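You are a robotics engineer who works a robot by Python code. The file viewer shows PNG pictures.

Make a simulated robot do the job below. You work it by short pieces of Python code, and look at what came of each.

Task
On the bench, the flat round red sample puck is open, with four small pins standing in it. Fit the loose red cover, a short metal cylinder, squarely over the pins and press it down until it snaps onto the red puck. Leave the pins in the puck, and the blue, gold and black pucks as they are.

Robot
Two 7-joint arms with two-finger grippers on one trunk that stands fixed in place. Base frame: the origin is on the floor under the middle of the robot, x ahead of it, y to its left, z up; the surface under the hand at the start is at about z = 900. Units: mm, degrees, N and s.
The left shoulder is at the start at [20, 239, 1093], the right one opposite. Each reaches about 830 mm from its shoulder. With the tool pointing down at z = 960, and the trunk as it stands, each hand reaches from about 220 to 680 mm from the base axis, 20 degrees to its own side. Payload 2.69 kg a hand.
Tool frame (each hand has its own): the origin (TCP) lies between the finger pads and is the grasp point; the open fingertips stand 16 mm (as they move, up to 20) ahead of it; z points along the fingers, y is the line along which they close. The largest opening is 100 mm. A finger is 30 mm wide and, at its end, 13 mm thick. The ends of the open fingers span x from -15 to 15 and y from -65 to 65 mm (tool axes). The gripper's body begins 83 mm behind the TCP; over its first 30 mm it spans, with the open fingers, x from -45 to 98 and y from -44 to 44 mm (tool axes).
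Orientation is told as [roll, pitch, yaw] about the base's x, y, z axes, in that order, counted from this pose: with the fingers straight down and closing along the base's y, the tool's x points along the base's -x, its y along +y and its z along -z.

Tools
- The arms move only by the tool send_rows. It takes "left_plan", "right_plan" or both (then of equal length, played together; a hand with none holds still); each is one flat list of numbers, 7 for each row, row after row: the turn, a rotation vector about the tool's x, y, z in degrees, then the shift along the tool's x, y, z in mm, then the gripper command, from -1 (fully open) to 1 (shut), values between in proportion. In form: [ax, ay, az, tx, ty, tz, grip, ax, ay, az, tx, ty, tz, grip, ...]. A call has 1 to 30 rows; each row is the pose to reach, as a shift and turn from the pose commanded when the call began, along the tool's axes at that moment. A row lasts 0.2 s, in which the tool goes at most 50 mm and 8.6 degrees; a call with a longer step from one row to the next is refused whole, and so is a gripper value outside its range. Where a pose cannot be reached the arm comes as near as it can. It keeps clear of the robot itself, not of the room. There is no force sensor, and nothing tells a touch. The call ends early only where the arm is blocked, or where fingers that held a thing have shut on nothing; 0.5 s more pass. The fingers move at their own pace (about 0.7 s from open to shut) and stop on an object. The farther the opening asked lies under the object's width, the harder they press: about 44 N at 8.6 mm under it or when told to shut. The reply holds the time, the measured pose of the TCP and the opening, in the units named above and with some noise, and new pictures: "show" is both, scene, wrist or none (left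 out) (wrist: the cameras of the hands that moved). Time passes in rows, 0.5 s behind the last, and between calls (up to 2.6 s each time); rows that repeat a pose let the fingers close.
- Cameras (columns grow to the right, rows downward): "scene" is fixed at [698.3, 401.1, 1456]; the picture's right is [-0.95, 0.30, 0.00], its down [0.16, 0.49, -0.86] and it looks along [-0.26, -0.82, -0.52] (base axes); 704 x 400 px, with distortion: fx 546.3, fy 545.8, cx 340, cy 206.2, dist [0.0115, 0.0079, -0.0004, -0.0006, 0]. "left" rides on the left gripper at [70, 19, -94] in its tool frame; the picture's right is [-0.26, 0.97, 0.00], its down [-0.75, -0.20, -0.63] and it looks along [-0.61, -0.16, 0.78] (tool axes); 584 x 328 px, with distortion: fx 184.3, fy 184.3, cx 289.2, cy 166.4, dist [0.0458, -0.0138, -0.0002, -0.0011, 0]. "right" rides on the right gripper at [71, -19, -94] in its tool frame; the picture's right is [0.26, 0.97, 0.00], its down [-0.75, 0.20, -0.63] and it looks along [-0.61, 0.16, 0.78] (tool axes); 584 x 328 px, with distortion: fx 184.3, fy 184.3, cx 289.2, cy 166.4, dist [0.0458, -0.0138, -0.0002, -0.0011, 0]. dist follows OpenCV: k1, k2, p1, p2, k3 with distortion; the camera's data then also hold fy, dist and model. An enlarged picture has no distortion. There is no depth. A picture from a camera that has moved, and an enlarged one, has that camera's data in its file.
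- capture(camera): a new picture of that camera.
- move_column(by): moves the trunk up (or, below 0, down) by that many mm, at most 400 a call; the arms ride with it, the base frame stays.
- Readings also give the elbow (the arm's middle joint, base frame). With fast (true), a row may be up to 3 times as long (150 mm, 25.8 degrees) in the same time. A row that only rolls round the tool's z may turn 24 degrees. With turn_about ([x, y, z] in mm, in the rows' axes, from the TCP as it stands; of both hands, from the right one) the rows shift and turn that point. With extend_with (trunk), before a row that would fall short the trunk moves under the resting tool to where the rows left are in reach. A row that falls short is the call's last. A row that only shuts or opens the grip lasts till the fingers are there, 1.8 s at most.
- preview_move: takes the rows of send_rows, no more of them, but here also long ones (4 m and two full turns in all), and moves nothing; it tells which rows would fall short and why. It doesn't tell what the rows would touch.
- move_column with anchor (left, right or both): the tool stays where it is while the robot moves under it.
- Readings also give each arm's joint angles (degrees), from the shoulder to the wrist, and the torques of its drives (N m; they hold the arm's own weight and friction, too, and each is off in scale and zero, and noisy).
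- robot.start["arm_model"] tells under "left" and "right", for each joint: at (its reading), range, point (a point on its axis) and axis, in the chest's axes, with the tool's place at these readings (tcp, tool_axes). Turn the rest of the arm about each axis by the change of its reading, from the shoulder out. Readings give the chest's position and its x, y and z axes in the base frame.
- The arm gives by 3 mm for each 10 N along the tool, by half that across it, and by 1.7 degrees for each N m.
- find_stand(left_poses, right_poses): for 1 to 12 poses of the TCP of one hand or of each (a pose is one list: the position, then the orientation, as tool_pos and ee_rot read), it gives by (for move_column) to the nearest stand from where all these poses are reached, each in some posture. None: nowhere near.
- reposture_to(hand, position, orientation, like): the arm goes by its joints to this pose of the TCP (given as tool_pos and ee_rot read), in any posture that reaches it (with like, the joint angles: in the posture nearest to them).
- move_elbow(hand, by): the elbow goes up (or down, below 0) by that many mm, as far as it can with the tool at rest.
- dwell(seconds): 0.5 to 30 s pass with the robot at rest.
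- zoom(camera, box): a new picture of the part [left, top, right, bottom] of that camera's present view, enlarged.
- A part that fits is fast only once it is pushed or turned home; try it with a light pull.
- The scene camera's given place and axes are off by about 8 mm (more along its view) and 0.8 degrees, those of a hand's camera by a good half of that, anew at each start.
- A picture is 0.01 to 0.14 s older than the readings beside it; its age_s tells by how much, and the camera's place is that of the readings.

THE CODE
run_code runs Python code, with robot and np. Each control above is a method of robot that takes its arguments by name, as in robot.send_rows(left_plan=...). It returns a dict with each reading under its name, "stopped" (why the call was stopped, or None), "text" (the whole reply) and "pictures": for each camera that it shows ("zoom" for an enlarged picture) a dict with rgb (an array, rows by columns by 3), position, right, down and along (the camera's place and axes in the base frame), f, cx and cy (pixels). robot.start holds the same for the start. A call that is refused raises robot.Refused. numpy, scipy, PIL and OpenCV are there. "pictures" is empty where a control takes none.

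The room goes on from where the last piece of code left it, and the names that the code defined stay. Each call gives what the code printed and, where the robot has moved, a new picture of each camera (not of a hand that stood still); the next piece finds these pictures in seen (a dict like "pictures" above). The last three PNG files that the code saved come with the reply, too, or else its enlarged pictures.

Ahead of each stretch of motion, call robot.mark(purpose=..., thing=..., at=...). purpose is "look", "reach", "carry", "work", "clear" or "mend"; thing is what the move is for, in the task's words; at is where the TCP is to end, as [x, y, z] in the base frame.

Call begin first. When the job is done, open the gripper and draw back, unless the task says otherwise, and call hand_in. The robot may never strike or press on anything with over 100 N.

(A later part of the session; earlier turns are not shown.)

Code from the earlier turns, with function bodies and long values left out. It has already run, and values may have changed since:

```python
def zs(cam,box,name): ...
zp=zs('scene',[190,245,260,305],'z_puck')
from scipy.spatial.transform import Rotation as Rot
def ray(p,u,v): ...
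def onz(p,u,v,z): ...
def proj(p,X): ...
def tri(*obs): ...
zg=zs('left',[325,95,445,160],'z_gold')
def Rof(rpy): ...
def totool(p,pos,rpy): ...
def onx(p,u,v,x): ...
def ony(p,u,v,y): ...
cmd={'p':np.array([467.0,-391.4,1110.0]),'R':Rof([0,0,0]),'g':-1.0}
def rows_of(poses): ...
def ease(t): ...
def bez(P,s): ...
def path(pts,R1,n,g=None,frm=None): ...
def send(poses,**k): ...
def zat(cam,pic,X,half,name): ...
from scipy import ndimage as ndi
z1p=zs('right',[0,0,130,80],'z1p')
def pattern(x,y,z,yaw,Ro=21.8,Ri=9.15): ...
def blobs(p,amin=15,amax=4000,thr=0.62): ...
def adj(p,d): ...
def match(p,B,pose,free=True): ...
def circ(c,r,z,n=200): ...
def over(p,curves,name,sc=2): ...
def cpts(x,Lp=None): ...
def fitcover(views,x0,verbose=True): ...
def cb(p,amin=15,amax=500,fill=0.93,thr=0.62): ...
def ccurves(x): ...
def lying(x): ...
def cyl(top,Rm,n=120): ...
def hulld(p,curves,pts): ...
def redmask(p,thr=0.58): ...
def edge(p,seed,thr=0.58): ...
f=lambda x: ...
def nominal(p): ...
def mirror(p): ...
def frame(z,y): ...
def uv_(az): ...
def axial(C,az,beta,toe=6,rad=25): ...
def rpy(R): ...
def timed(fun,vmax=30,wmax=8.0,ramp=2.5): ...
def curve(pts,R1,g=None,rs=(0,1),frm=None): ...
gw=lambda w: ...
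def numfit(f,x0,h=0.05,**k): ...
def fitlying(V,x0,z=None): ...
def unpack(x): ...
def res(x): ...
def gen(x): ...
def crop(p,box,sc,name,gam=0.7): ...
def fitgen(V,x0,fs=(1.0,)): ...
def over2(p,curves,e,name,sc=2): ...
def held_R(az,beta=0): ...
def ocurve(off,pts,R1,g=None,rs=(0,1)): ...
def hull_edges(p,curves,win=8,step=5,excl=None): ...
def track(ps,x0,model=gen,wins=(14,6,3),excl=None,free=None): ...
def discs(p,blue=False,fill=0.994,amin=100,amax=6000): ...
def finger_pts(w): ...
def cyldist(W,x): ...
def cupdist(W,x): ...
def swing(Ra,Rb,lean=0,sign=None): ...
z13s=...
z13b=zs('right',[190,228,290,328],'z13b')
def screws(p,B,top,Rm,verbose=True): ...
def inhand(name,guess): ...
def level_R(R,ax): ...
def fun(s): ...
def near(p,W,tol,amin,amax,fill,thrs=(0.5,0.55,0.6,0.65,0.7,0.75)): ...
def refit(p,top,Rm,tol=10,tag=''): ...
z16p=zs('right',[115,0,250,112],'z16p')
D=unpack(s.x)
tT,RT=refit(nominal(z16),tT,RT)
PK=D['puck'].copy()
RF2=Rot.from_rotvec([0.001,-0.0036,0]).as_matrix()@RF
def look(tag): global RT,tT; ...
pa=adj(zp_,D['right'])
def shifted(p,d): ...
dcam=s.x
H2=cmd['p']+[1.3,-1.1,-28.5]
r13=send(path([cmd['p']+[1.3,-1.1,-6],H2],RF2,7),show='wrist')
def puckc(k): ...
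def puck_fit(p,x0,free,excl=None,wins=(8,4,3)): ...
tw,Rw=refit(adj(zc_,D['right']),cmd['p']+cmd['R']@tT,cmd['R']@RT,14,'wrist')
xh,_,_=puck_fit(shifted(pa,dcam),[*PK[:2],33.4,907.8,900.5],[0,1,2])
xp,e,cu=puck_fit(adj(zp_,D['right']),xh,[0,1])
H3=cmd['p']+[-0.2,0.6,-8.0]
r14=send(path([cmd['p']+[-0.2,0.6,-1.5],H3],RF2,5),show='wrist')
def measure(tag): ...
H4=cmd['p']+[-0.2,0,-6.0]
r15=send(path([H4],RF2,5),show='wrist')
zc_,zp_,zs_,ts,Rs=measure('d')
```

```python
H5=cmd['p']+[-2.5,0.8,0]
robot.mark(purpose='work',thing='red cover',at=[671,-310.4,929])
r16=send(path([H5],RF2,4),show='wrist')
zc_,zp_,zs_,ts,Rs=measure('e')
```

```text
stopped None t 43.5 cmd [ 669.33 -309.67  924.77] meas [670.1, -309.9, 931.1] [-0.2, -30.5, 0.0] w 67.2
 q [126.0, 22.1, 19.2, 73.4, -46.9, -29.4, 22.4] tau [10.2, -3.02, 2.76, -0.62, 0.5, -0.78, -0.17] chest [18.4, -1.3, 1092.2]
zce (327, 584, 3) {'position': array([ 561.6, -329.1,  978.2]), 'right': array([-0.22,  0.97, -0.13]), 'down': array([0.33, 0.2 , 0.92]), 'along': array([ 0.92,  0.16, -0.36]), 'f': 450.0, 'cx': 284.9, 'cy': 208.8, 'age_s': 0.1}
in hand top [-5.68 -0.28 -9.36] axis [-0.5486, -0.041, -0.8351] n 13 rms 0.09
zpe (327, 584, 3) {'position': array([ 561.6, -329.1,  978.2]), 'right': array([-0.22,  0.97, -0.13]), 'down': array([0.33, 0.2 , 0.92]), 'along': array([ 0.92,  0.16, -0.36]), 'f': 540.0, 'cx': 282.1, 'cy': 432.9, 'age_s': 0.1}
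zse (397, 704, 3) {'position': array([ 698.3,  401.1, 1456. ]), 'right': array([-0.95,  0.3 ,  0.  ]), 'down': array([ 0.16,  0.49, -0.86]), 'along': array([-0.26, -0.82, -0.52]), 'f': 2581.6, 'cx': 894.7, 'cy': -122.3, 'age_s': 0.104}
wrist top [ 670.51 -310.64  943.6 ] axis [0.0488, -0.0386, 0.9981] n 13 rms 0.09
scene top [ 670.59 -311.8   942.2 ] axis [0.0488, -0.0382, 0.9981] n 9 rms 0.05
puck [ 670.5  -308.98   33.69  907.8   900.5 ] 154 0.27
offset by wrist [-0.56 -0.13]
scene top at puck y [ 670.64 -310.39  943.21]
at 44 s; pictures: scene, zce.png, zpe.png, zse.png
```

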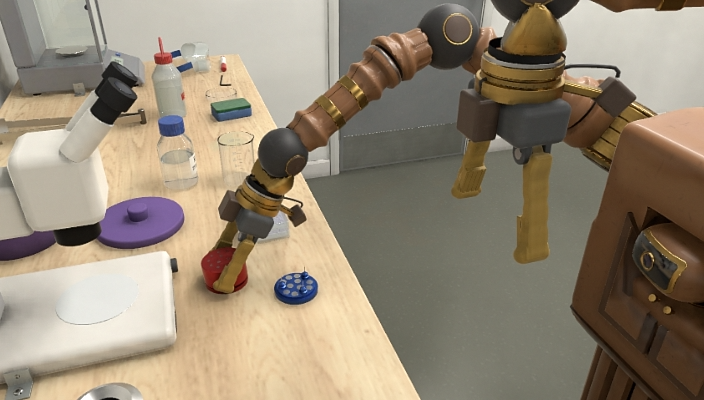

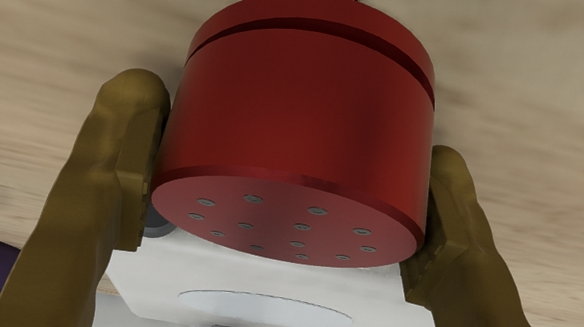

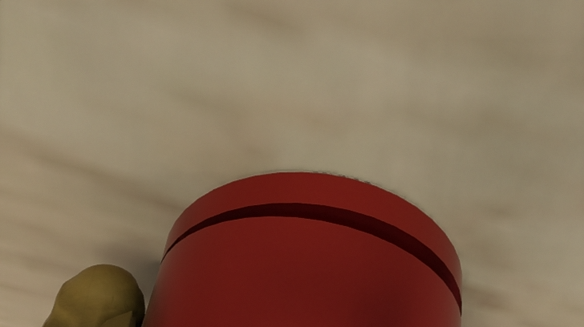

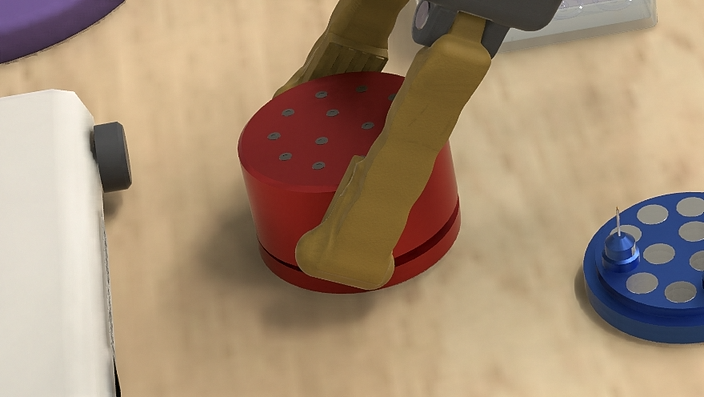

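```python
za=zs('right',[262,66,358,120],'g1');zb_=zs('scene',[200,250,262,302],'g2')
crop(za,(0,0,584,327),2,'g1',0.5);crop(zb_,(130,20,520,380),3,'g2',0.5)
ex=lambda u,v:v<215
x_old,_,_=puck_fit(adj(zp,D['scene']),[*PK[:2],33.5,907.8,900.5],[0,1],excl=lambda u,v:v<225)
x_new,e,cu=puck_fit(adj(zb_,D['scene']),[*PK[:2],33.5,907.8,900.5],[0,1],excl=ex)
crop(zp,(180,40,520,350),3,'g3',0.5)
```

```text
g1 (327, 584, 3) {'position': array([ 561.6, -329.1,  978.2]), 'right': array([-0.22,  0.97, -0.13]), 'down': array([0.33, 0.2 , 0.92]), 'along': array([ 0.92,  0.16, -0.36]), 'f': 1129.2, 'cx': 165.6, 'cy': 608.1, 'age_s': 0.1}
g2 (397, 704, 3) {'position': array([ 698.3,  401.1, 1456. ]), 'right': array([-0.95,  0.3 ,  0.  ]), 'down': array([ 0.16,  0.49, -0.86]), 'along': array([-0.26, -0.82, -0.52]), 'f': 4166.2, 'cx': 1182.4, 'cy': -333.9, 'age_s': 0.104}
puck [ 670.5  -311.45   33.5   907.8   900.5 ] 129 0.24
puck [ 668.88 -310.38   33.5   907.8   900.5 ] 144 0.24
at 44 s; pictures: g1.png, g2.png, g3.png
```

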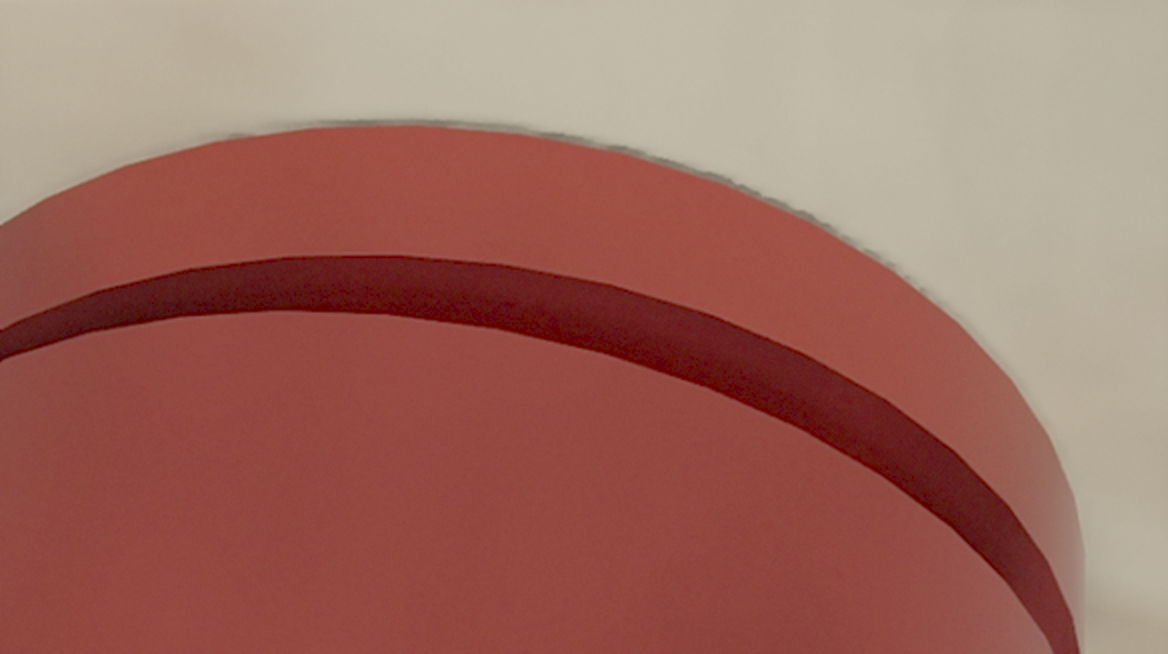

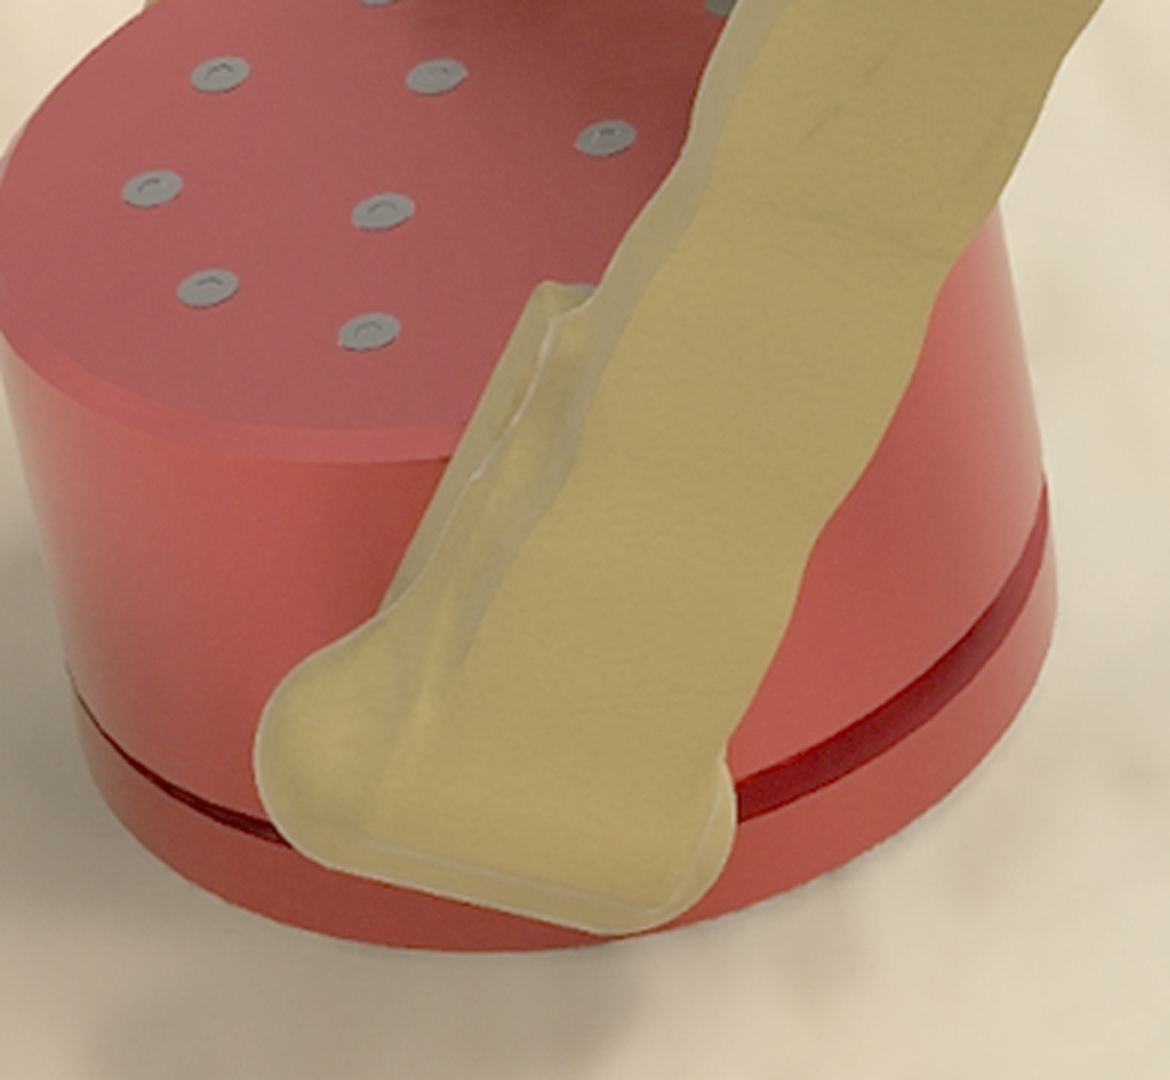

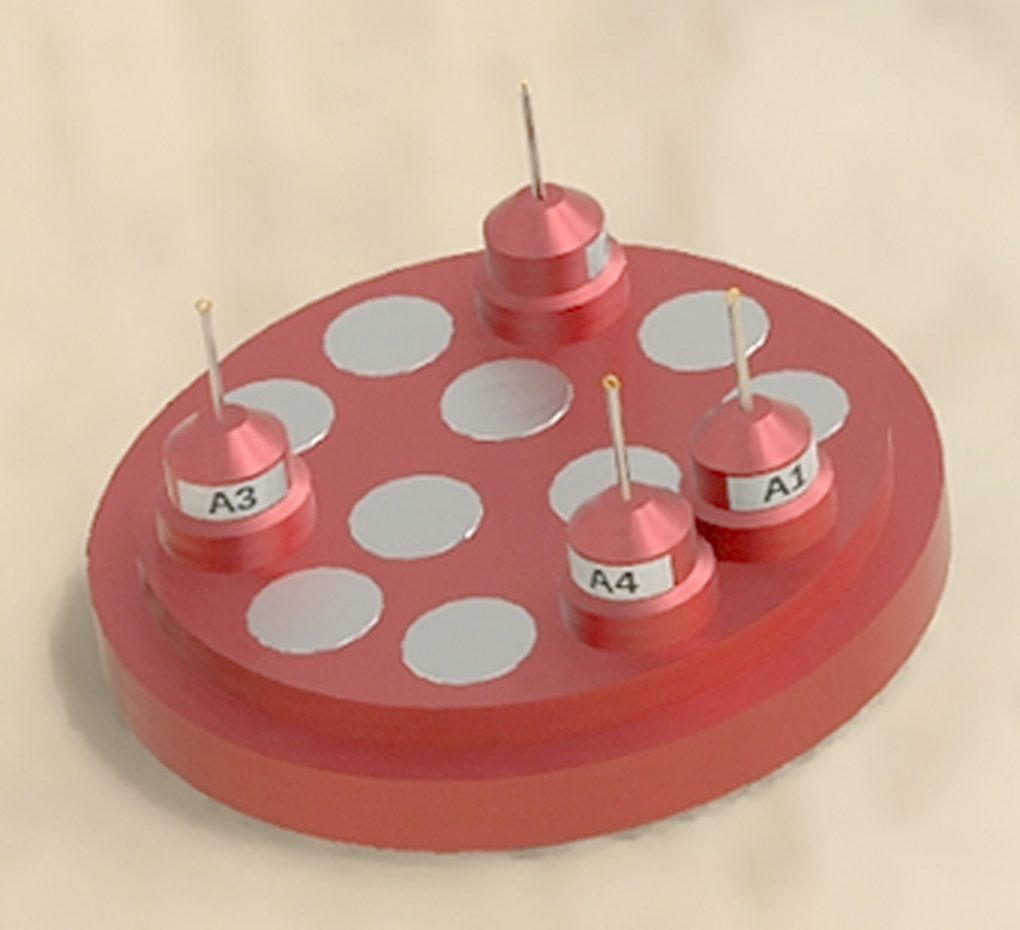

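```python
hi=np.array([-0.79,0.62,0])
U1=np.array([670.7,-309.9,932.3])
U2=U1+1.2*hi
robot.mark(purpose='work',thing='red cover',at=[668,-308,929])
P=path([U1],RF2,3)+path([U2],RF2,2,frm=(U1,RF2,cmd['g']))
RF3=level_R(RF2,RT[:,2]);print(rpy(RF3))
low=RF2.T@(RF2@(tT-32.7*RT[:,2])-30*hi-[0,0,1.86])   # low inner edge of the rim, tool axes
l0=U2+RF2@low
for p,R,g in path([l0+0.3*hi-[0,0,1.3]],RF3,5,frm=(l0,RF2,cmd['g'])): P.append((p-R@low,R,g))
print(np.array([p for p,_,_ in P]))
r17=send(P,show='wrist')
zc_,zp_,zs_,ts,Rs=measure('f')
```

```text
[ -2.81 -33.27   1.47]
[[ 669.67 -309.73  926.65]
 [ 670.36 -309.84  930.42]
 [ 670.7  -309.9   932.3 ]
 [ 670.23 -309.53  932.3 ]
 [ 669.75 -309.16  932.3 ]
 [ 669.61 -309.06  932.  ]
 [ 669.23 -308.79  931.2 ]
 [ 668.78 -308.48  930.21]
 [ 668.41 -308.23  929.4 ]
 [ 668.28 -308.13  929.09]]
stopped None t 45.9 cmd [ 668.28 -308.13  929.09] meas [669.6, -308.2, 932.1] [-2.4, -33.2, 0.9] w 67.2
 q [127.9, 20.3, 16.1, 77.4, -52.0, -24.4, 29.2] tau [14.78, -2.71, 3.29, -3.52, 0.0, 0.13, -0.21] chest [18.7, -1.4, 1092.5]
zcf (327, 584, 3) {'position': array([ 557.2, -325. ,  973. ]), 'right': array([-0.21,  0.96, -0.17]), 'down': array([0.28, 0.23, 0.93]), 'along': array([ 0.94,  0.15, -0.32]), 'f': 450.0, 'cx': 284.9, 'cy': 208.8, 'age_s': 0.116}
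in hand top [-5.75 -0.28 -9.22] axis [-0.574, -0.0451, -0.8176] n 13 rms 0.15
zpf (327, 584, 3) {'position': array([ 557.2, -325. ,  973. ]), 'right': array([-0.21,  0.96, -0.17]), 'down': array([0.28, 0.23, 0.93]), 'along': array([ 0.94,  0.15, -0.32]), 'f': 540.0, 'cx': 282.1, 'cy': 432.9, 'age_s': 0.116}
zsf (397, 704, 3) {'position': array([ 698.3,  401.1, 1456. ]), 'right': array([-0.95,  0.3 ,  0.  ]), 'down': array([ 0.16,  0.49, -0.86]), 'along': array([-0.26, -0.82, -0.52]), 'f': 2581.6, 'cx': 890.0, 'cy': -112.8, 'age_s': 0.12}
wrist top [ 667.91 -308.05  943.13] axis [0.0308, -0.0132, 0.9994] n 13 rms 0.15
scene top [ 668.09 -309.47  943.43] axis [0.0327, -0.0121, 0.9994] n 10 rms 0.05
puck [ 667.38 -307.41   33.69  907.8   900.5 ] 157 0.26
offset by wrist [0.55 0.06]
scene top at puck y [ 668.06 -310.39  942.76]
at 46 s; pictures: scene, zcf.png, zpf.png, zsf.png
```

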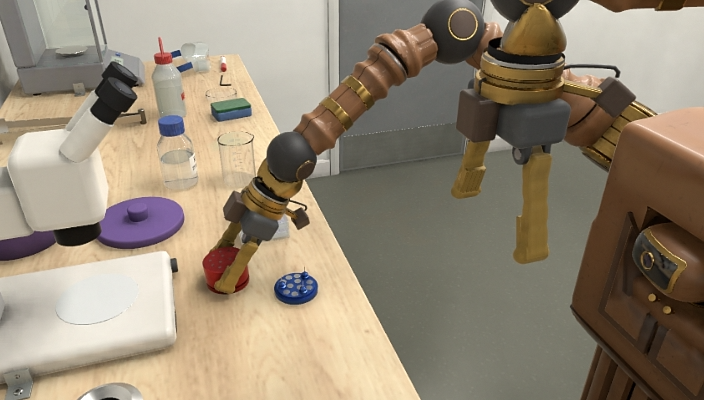

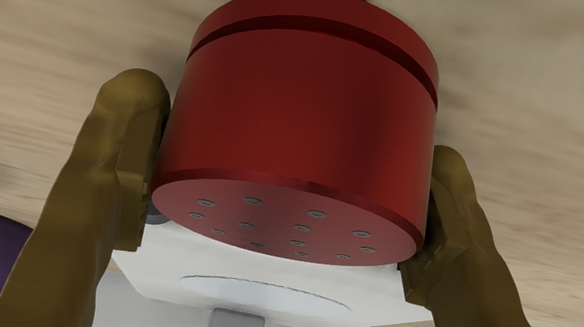

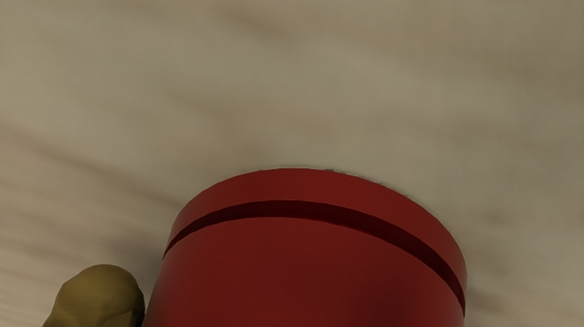

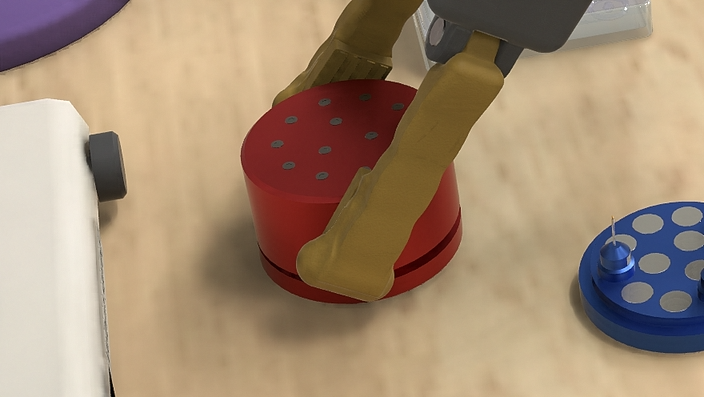

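```python
zb_=zs('scene',[200,250,262,302],'g2');crop(zb_,(130,20,540,380),3,'g2',0.5)
x_new,e,cu=puck_fit(adj(zb_,D['scene']),[667,-309,33.5,907.8,900.5],[0,1],excl=ex)
pk=x_new[:2]-x_old[:2]+PK[:2];print('puck now',pk)
ts,Rs=refit(adj(zb_,D['scene']),ts,Rs,10,'scene');print('cover bottom',ts-32.7*Rs[:,2])
# step radius and inner radius
def ring(p,c,z,rs,angs,Rm=np.eye(3)):
    im=p['rgb'].astype(float).sum(2);out=[]
    for r in rs:
        a=np.radians(angs);uv=proj(p,np.c_[r*np.cos(a),r*np.sin(a),np.full(len(a),z)]@Rm.T+c)
        out.append(ndi.map_coordinates(im,[uv[:,1],uv[:,0]],order=1))
    g=np.abs(ndi.gaussian_filter1d(np.array(out),2,axis=0,order=1));return rs[g.argmax(0)]
rs=np.arange(28.3,31.6,0.05)
xb,V=track([adj(z13s,D['scene'])],[587.5,-128.3,933.4,-88,0],free=[0,1,3,4]);t_,R_=gen(xb)
print('inner',ring(adj(z13s,D['scene']),t_,-32.7,rs,np.arange(0,360,20),R_))
print('step',ring(adj(z1p,D['right']+D['pose'][1]),np.r_[PK[:2],0],PK[2]-0.3,rs,np.arange(20,110,10)))
print('step',ring(adj(z16p,D['right']+D['pose'][7]),np.r_[PK[:2],0],PK[2]-0.3,rs,np.arange(20,260,15)))
print('blue step',ring(adj(z13b,D['right']+D['pose'][6]),np.r_[D['blue'][:2],0],PK[2]-0.3,rs,np.arange(-30,130,15)))
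```

```text
g2 (397, 704, 3) {'position': array([ 698.3,  401.1, 1456. ]), 'right': array([-0.95,  0.3 ,  0.  ]), 'down': array([ 0.16,  0.49, -0.86]), 'along': array([-0.26, -0.82, -0.52]), 'f': 4166.2, 'cx': 1182.4, 'cy': -333.9, 'age_s': 0.12}
puck [ 666.85 -309.44   33.5   907.8   900.5 ] 140 0.26
puck now [ 666.89 -308.38]
scene top [ 668.03 -309.31  943.49] axis [0.0334, -0.0103, 0.9994] n 10 rms 0.04
cover bottom [ 666.93 -308.97  910.81]
[ 587.73 -128.06  933.4   -87.78    0.86] n [164] med 0.42
inner [30.25 30.45 30.7  30.9  30.9  30.7  30.55 30.25 30.1  29.95 29.95 30.1  30.2  30.1  30.3  30.   30.05 30.05]
step [30.   31.   29.65 29.4  29.35 29.25 29.15 29.05 28.95]
step [29.9  30.4  31.4  29.6  29.6  29.35 29.2  29.05 28.95 29.   28.85 31.5  30.8  29.2  29.25 31.5 ]
blue step [30.6  29.5  29.7  29.55 29.5  29.5  29.55 29.55 29.55 29.5  28.65]
at 46 s; pictures: g2.png
```

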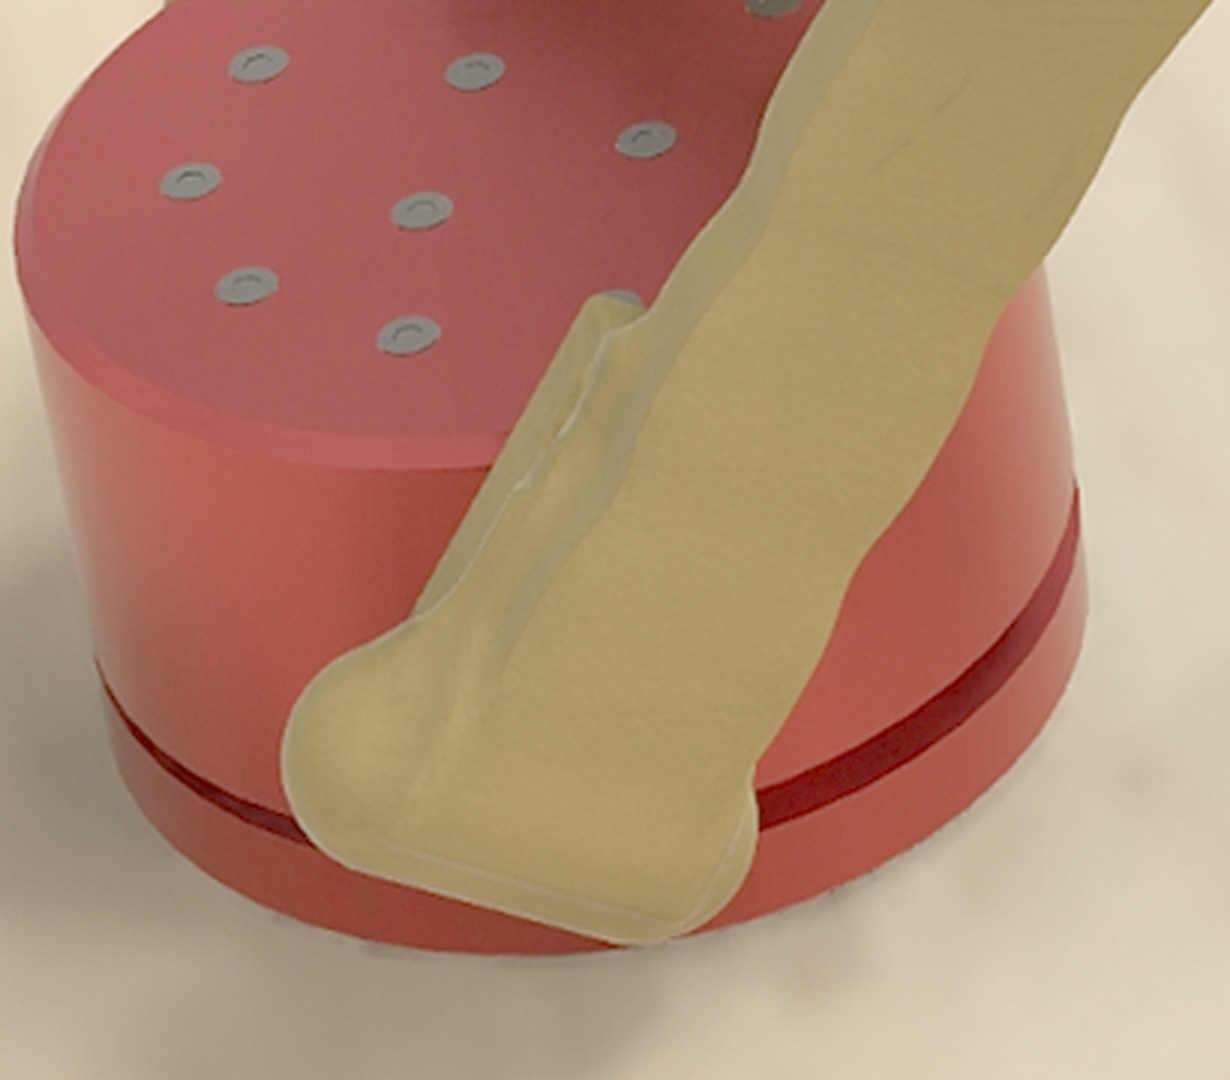

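```python
AM=robot.start['arm_model']['right']
def jac(q):
    pts=[np.array(p,float) for p in AM['point']]+[np.array(AM['tcp'],float)];ax=[np.array(a,float) for a in AM['axis']]
    for i in range(7):
        R=Rot.from_rotvec(ax[i]*np.radians(q[i]-AM['at'][i])).as_matrix()
        for j in range(i+1,8): pts[j]=pts[i]+R@(pts[j]-pts[i])
        for j in range(i+1,7): ax[j]=R@ax[j]
    return np.array([np.r_[np.cross(ax[i],(pts[7]-pts[i])/1000),ax[i]] for i in range(7)])
def force(r,ref=None):
    ref=ref or r13;J=jac(r['right_joint angles']);dt=np.array(r['right_joint torques'])-ref['right_joint torques']
    w=1/np.array([.8,.8,.4,.4,.07,.07,.04])
    A=np.vstack([J*w[:,None],np.diag([.1,.1,0,5,5,10])]);return np.linalg.lstsq(A,np.r_[dt*w,np.zeros(6)],rcond=None)[0]
for r in (r14,r15,r16,r17): print(force(r))
print(jac(r17['right_joint angles'])[:,:3])
```

```text
[-1.86 -0.05 -4.87  0.07  0.04  0.04]
[ -1.25   1.41 -11.94  -0.07  -0.05   0.  ]
[ -3.3    2.05 -11.07  -0.01  -0.07  -0.01]
[-0.94 -0.   -4.74 -0.1  -0.14 -0.  ]
[[ 0.14  0.    0.63]
 [-0.05 -0.41 -0.04]
 [ 0.09  0.47  0.17]
 [-0.29  0.19 -0.34]
 [-0.03  0.07 -0.03]
 [ 0.15  0.1   0.1 ]
 [-0.   -0.   -0.  ]]
at 46 s; pictures: none, as the robot has not moved
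```

```python
H6=cmd['p']+[0.3,0,-10.0]
robot.mark(purpose='work',thing='red cover',at=[668,-308,929])
r18=send(path([H6],RF3,6,g=gw(60.5)),show='wrist');print(force(r18))
zc_,zp_,zs_,ts,Rs=measure('g')
```

```text
stopped None t 47.5 cmd [ 668.58 -308.13  919.09] meas [668.4, -308.1, 929.8] [-2.9, -33.7, 1.7] w 67.2
 q [127.7, 19.8, 15.2, 77.7, -52.4, -23.1, 29.6] tau [6.58, -1.54, 1.95, -1.46, 0.41, -0.35, -0.19] chest [17.8, 0.3, 1092.2]
[  4.82   0.15 -17.46   0.07   0.02   0.04]
zcg (327, 584, 3) {'position': array([ 556.5, -325.1,  970.2]), 'right': array([-0.21,  0.96, -0.18]), 'down': array([0.27, 0.24, 0.93]), 'along': array([ 0.94,  0.15, -0.31]), 'f': 450.0, 'cx': 284.9, 'cy': 208.8, 'age_s': 0.099}
in hand top [-5.82 -0.29 -9.3 ] axis [-0.5595, -0.044, -0.8277] n 13 rms 0.09
zpg (327, 584, 3) {'position': array([ 556.5, -325.1,  970.2]), 'right': array([-0.21,  0.96, -0.18]), 'down': array([0.27, 0.24, 0.93]), 'along': array([ 0.94,  0.15, -0.31]), 'f': 540.0, 'cx': 282.1, 'cy': 432.9, 'age_s': 0.099}
zsg (397, 704, 3) {'position': array([ 698.3,  401.1, 1456. ]), 'right': array([-0.95,  0.3 ,  0.  ]), 'down': array([ 0.16,  0.49, -0.86]), 'along': array([-0.26, -0.82, -0.52]), 'f': 2579.0, 'cx': 889.4, 'cy': -135.9, 'age_s': 0.103}
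wrist top [ 667.34 -307.63  941.21] axis [0.0048, -0.0024, 1.0] n 13 rms 0.09
scene top [ 666.74 -308.9   940.6 ] axis [0.007, -0.0013, 1.0] n 10 rms 0.06
puck [ 668.33 -307.34   33.69  907.8   900.5 ] 150 0.23
offset by wrist [-0.11  0.06]
scene top at puck y [ 666.68 -310.39  939.52]
at 48 s; pictures: scene, zcg.png, zpg.png, zsg.png
```

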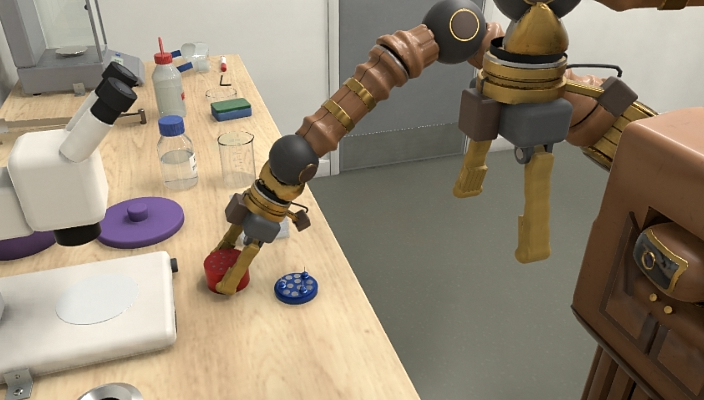

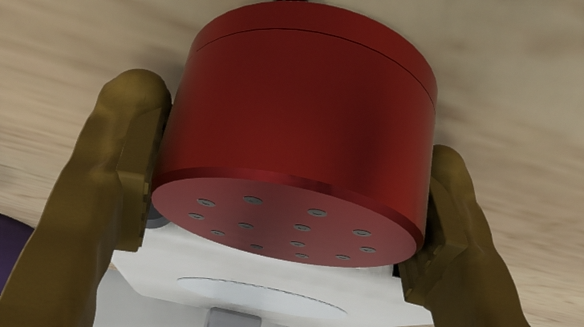

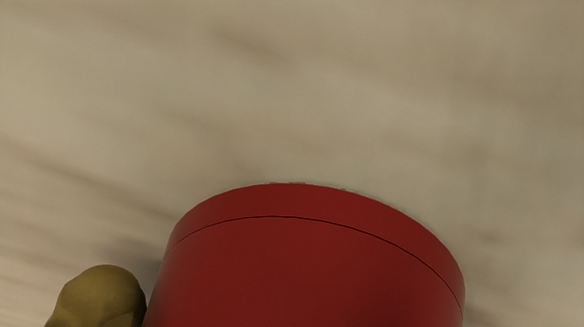

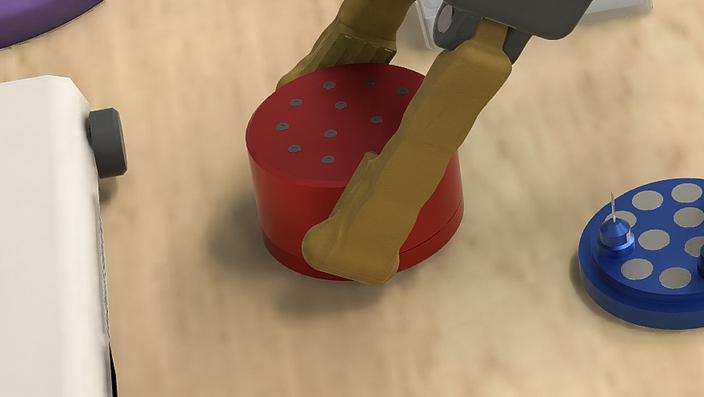

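```python
robot.mark(purpose='work',thing='red cover',at=[668.3,-308.1,934])
H7=cmd['p']+[-0.3,0,-4.5];H8=np.array([668.5,-308.1,934.0])
r19=send(path([H7],RF3,3)+[(H7,RF3,cmd['g'])]+path([H8],RF3,6,frm=(H7,RF3,cmd['g'])),show='wrist');print(force(r19))
zc_,zp_,zs_,ts,Rs=measure('h')
zb_=zs('scene',[200,250,262,302],'g2');crop(zb_,(130,20,540,380),3,'g2',0.6)
```

```text
stopped None t 49.9 cmd [ 668.5 -308.1  934. ] meas [666.8, -308.0, 933.8] [-2.6, -33.3, 1.5] w 67.2
 q [128.1, 20.2, 15.9, 77.4, -51.5, -24.5, 28.4] tau [18.31, -1.79, 3.93, -5.75, -0.07, 0.65, -0.14] chest [18.3, 0.1, 1092.3]
[-0.94 -0.93  1.01  0.04 -0.12 -0.  ]
zch (327, 584, 3) {'position': array([ 557.2, -325.3,  975. ]), 'right': array([-0.22,  0.96, -0.18]), 'down': array([0.28, 0.24, 0.93]), 'along': array([ 0.93,  0.15, -0.32]), 'f': 450.0, 'cx': 284.9, 'cy': 208.8, 'age_s': 0.115}
in hand top [-5.82 -0.29 -9.32] axis [-0.5574, -0.0442, -0.8291] n 13 rms 0.08
zph (327, 584, 3) {'position': array([ 557.2, -325.3,  975. ]), 'right': array([-0.22,  0.96, -0.18]), 'down': array([0.28, 0.24, 0.93]), 'along': array([ 0.93,  0.15, -0.32]), 'f': 540.0, 'cx': 282.1, 'cy': 432.9, 'age_s': 0.115}
zsh (397, 704, 3) {'position': array([ 698.3,  401.1, 1456. ]), 'right': array([-0.95,  0.3 ,  0.  ]), 'down': array([ 0.16,  0.49, -0.86]), 'along': array([-0.26, -0.82, -0.52]), 'f': 2581.6, 'cx': 894.7, 'cy': -103.3, 'age_s': 0.119}
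wrist top [ 667.76 -307.82  945.  ] axis [0.012, -0.0058, 0.9999] n 13 rms 0.08
scene top [ 668.01 -309.81  943.83] axis [0.0136, -0.0051, 0.9999] n 10 rms 0.08
puck [ 672.91 -307.76   33.69  907.8   900.5 ] 124 0.63
offset by wrist [-4.52  0.39]
scene top at puck y [ 667.99 -310.39  943.41]
g2 (397, 704, 3) {'position': array([ 698.3,  401.1, 1456. ]), 'right': array([-0.95,  0.3 ,  0.  ]), 'down': array([ 0.16,  0.49, -0.86]), 'along': array([-0.26, -0.82, -0.52]), 'f': 4166.2, 'cx': 1182.4, 'cy': -333.9, 'age_s': 0.119}
at 50 s; pictures: scene, right, zph.png, zsh.png, g2.png
```

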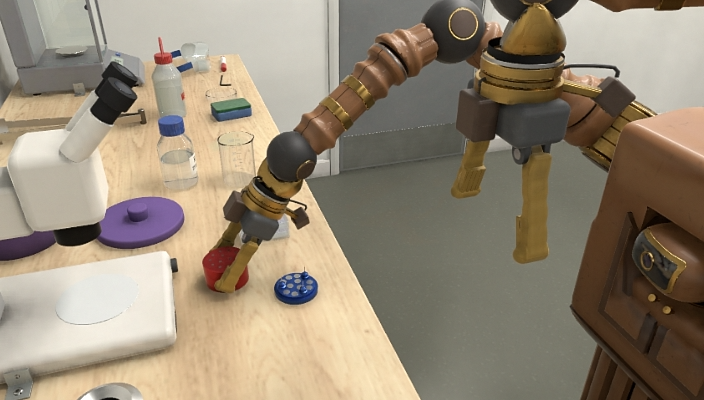

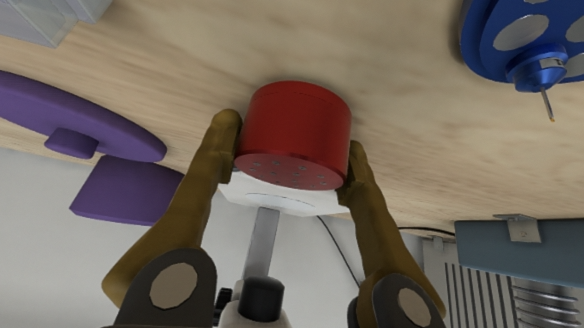

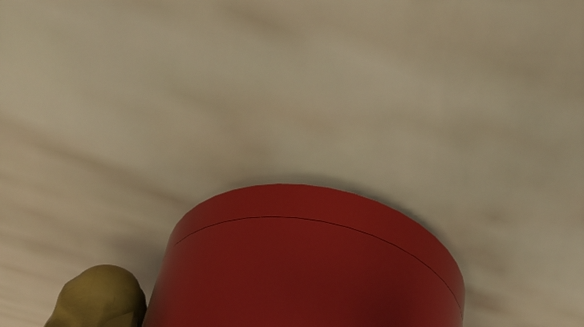

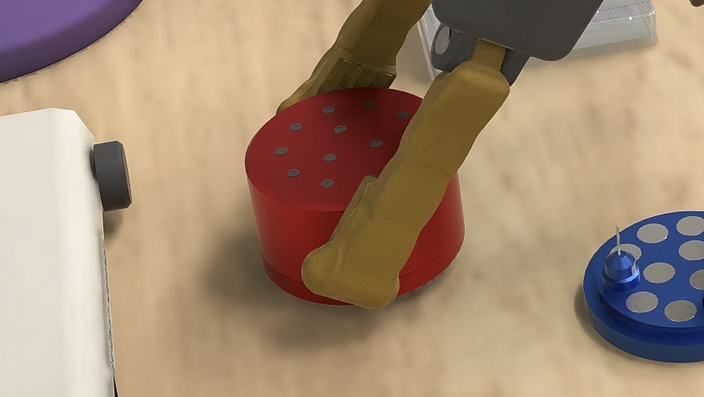

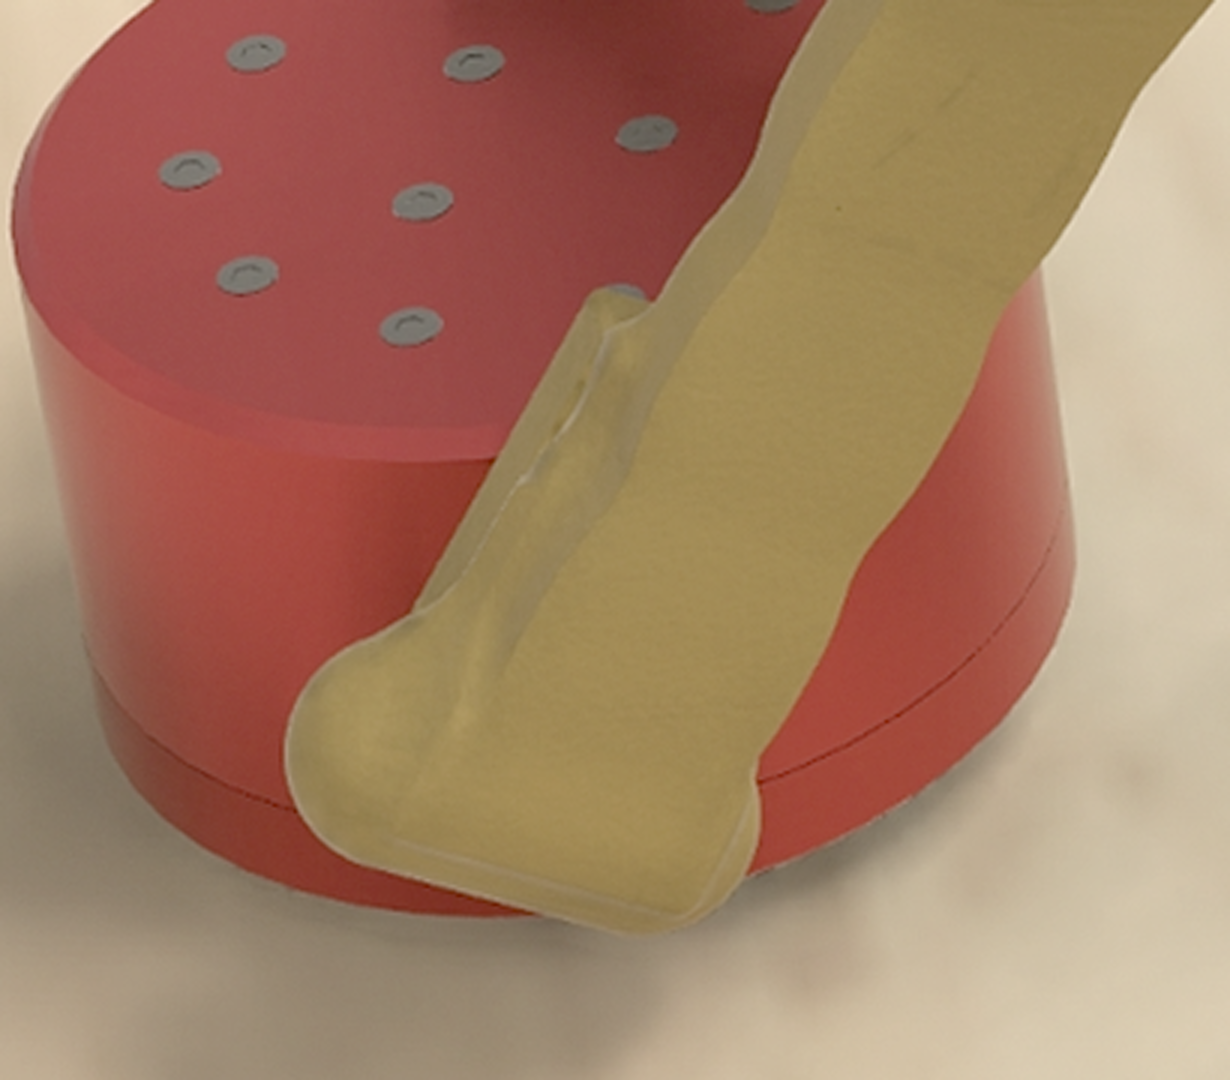

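```python
H9=np.array([669.0,-308.6,929.0])
robot.mark(purpose='carry',thing='red puck',at=[float(a) for a in H9])
r20=send(path([H9],RF3,3))
E=np.array([585,-312,1055.])
robot.mark(purpose='clear',thing='red cover',at=[float(a) for a in E])
r21=send([(H9,RF3,gw(76)),(H9,RF3,-1)]+path([H9+[-28,0,62],E],RF3,8,g=-1),show='both')
zf=zs('scene',[185,230,330,315],'zf')
zb_=zs('scene',[198,246,262,302],'g2')
ts,Rs=refit(adj(zb_,D['scene']),ts-[0,0,3.5],Rs,14,'scene')
zl_=zs('left',[325,95,445,160],'zl_');print(np.abs(zl_['rgb'].astype(int)-zg['rgb']).mean())
```

```text
stopped None t 51.2 cmd [ 669.  -308.6  929. ] meas [668.7, -307.8, 930.0] [-2.7, -33.3, 1.5] w 67.2
 q [127.9, 20.0, 15.5, 77.6, -51.7, -23.8, 28.7] tau [16.7, -2.95, 4.02, -5.75, 0.08, 0.52, -0.14] chest [18.3, 0.1, 1092.4]
stopped None t 54.5 cmd [ 585. -312. 1055.] meas [585.9, -311.1, 1055.6] [-2.7, -33.6, 1.4] w 99.8
 q [153.4, 24.2, 12.5, 96.5, -51.1, -32.0, 29.6] tau [12.87, -3.4, 4.21, -5.44, 0.02, 0.42, -0.22] chest [18.2, 0.1, 1092.3]
zf (397, 704, 3) {'position': array([ 698.3,  401.1, 1456. ]), 'right': array([-0.95,  0.3 ,  0.  ]), 'down': array([ 0.16,  0.49, -0.86]), 'along': array([-0.26, -0.82, -0.52]), 'f': 2548.7, 'cx': 736.2, 'cy': -111.4, 'age_s': 0.101}
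g2 (397, 704, 3) {'position': array([ 698.3,  401.1, 1456. ]), 'right': array([-0.95,  0.3 ,  0.  ]), 'down': array([ 0.16,  0.49, -0.86]), 'along': array([-0.26, -0.82, -0.52]), 'f': 3868.6, 'cx': 1130.1, 'cy': -281.8, 'age_s': 0.101}
scene top [ 667.57 -308.96  940.89] axis [0.0015, 0.0006, 1.0] n 13 rms 0.04
zl_ (327, 584, 3) {'position': array([ 359.1,   39.5, 1274.3]), 'right': array([0.26, 0.97, 0.  ]), 'down': array([ 0.75, -0.2 ,  0.63]), 'along': array([ 0.61, -0.16, -0.78]), 'f': 921.2, 'cx': -177.9, 'cy': 356.1, 'age_s': 0.116}
5.352886347450882
at 55 s; pictures: scene, right, zf.png, g2.png, zl_.png
```

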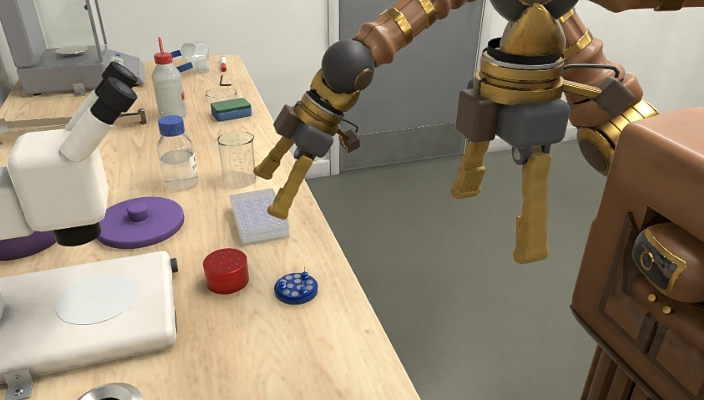

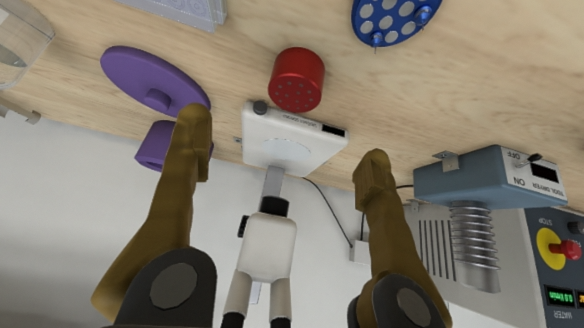

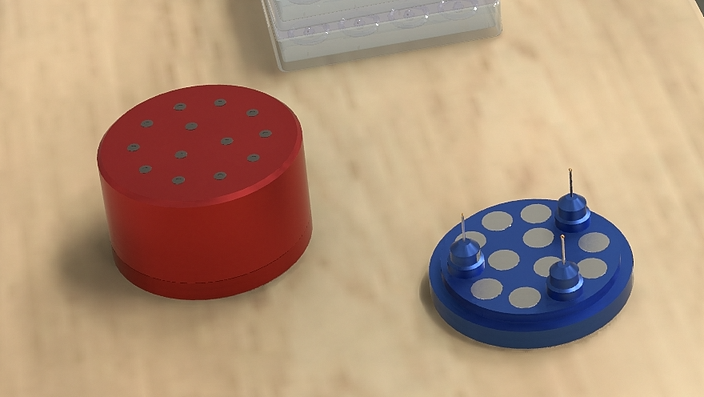

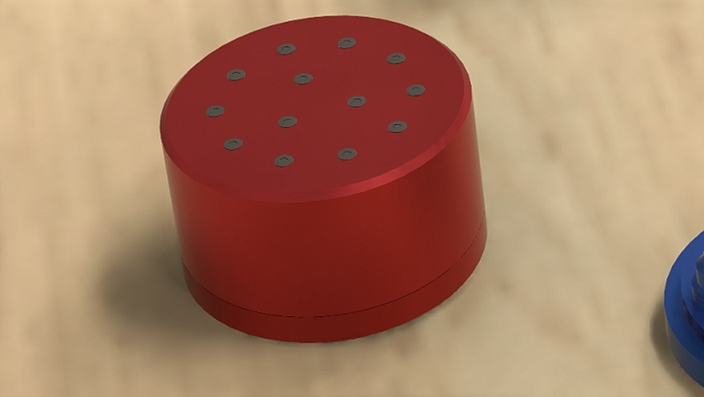

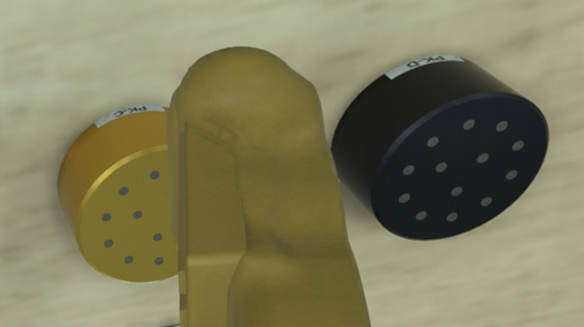

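Request:
hand_in()

```text
Handed in.
```

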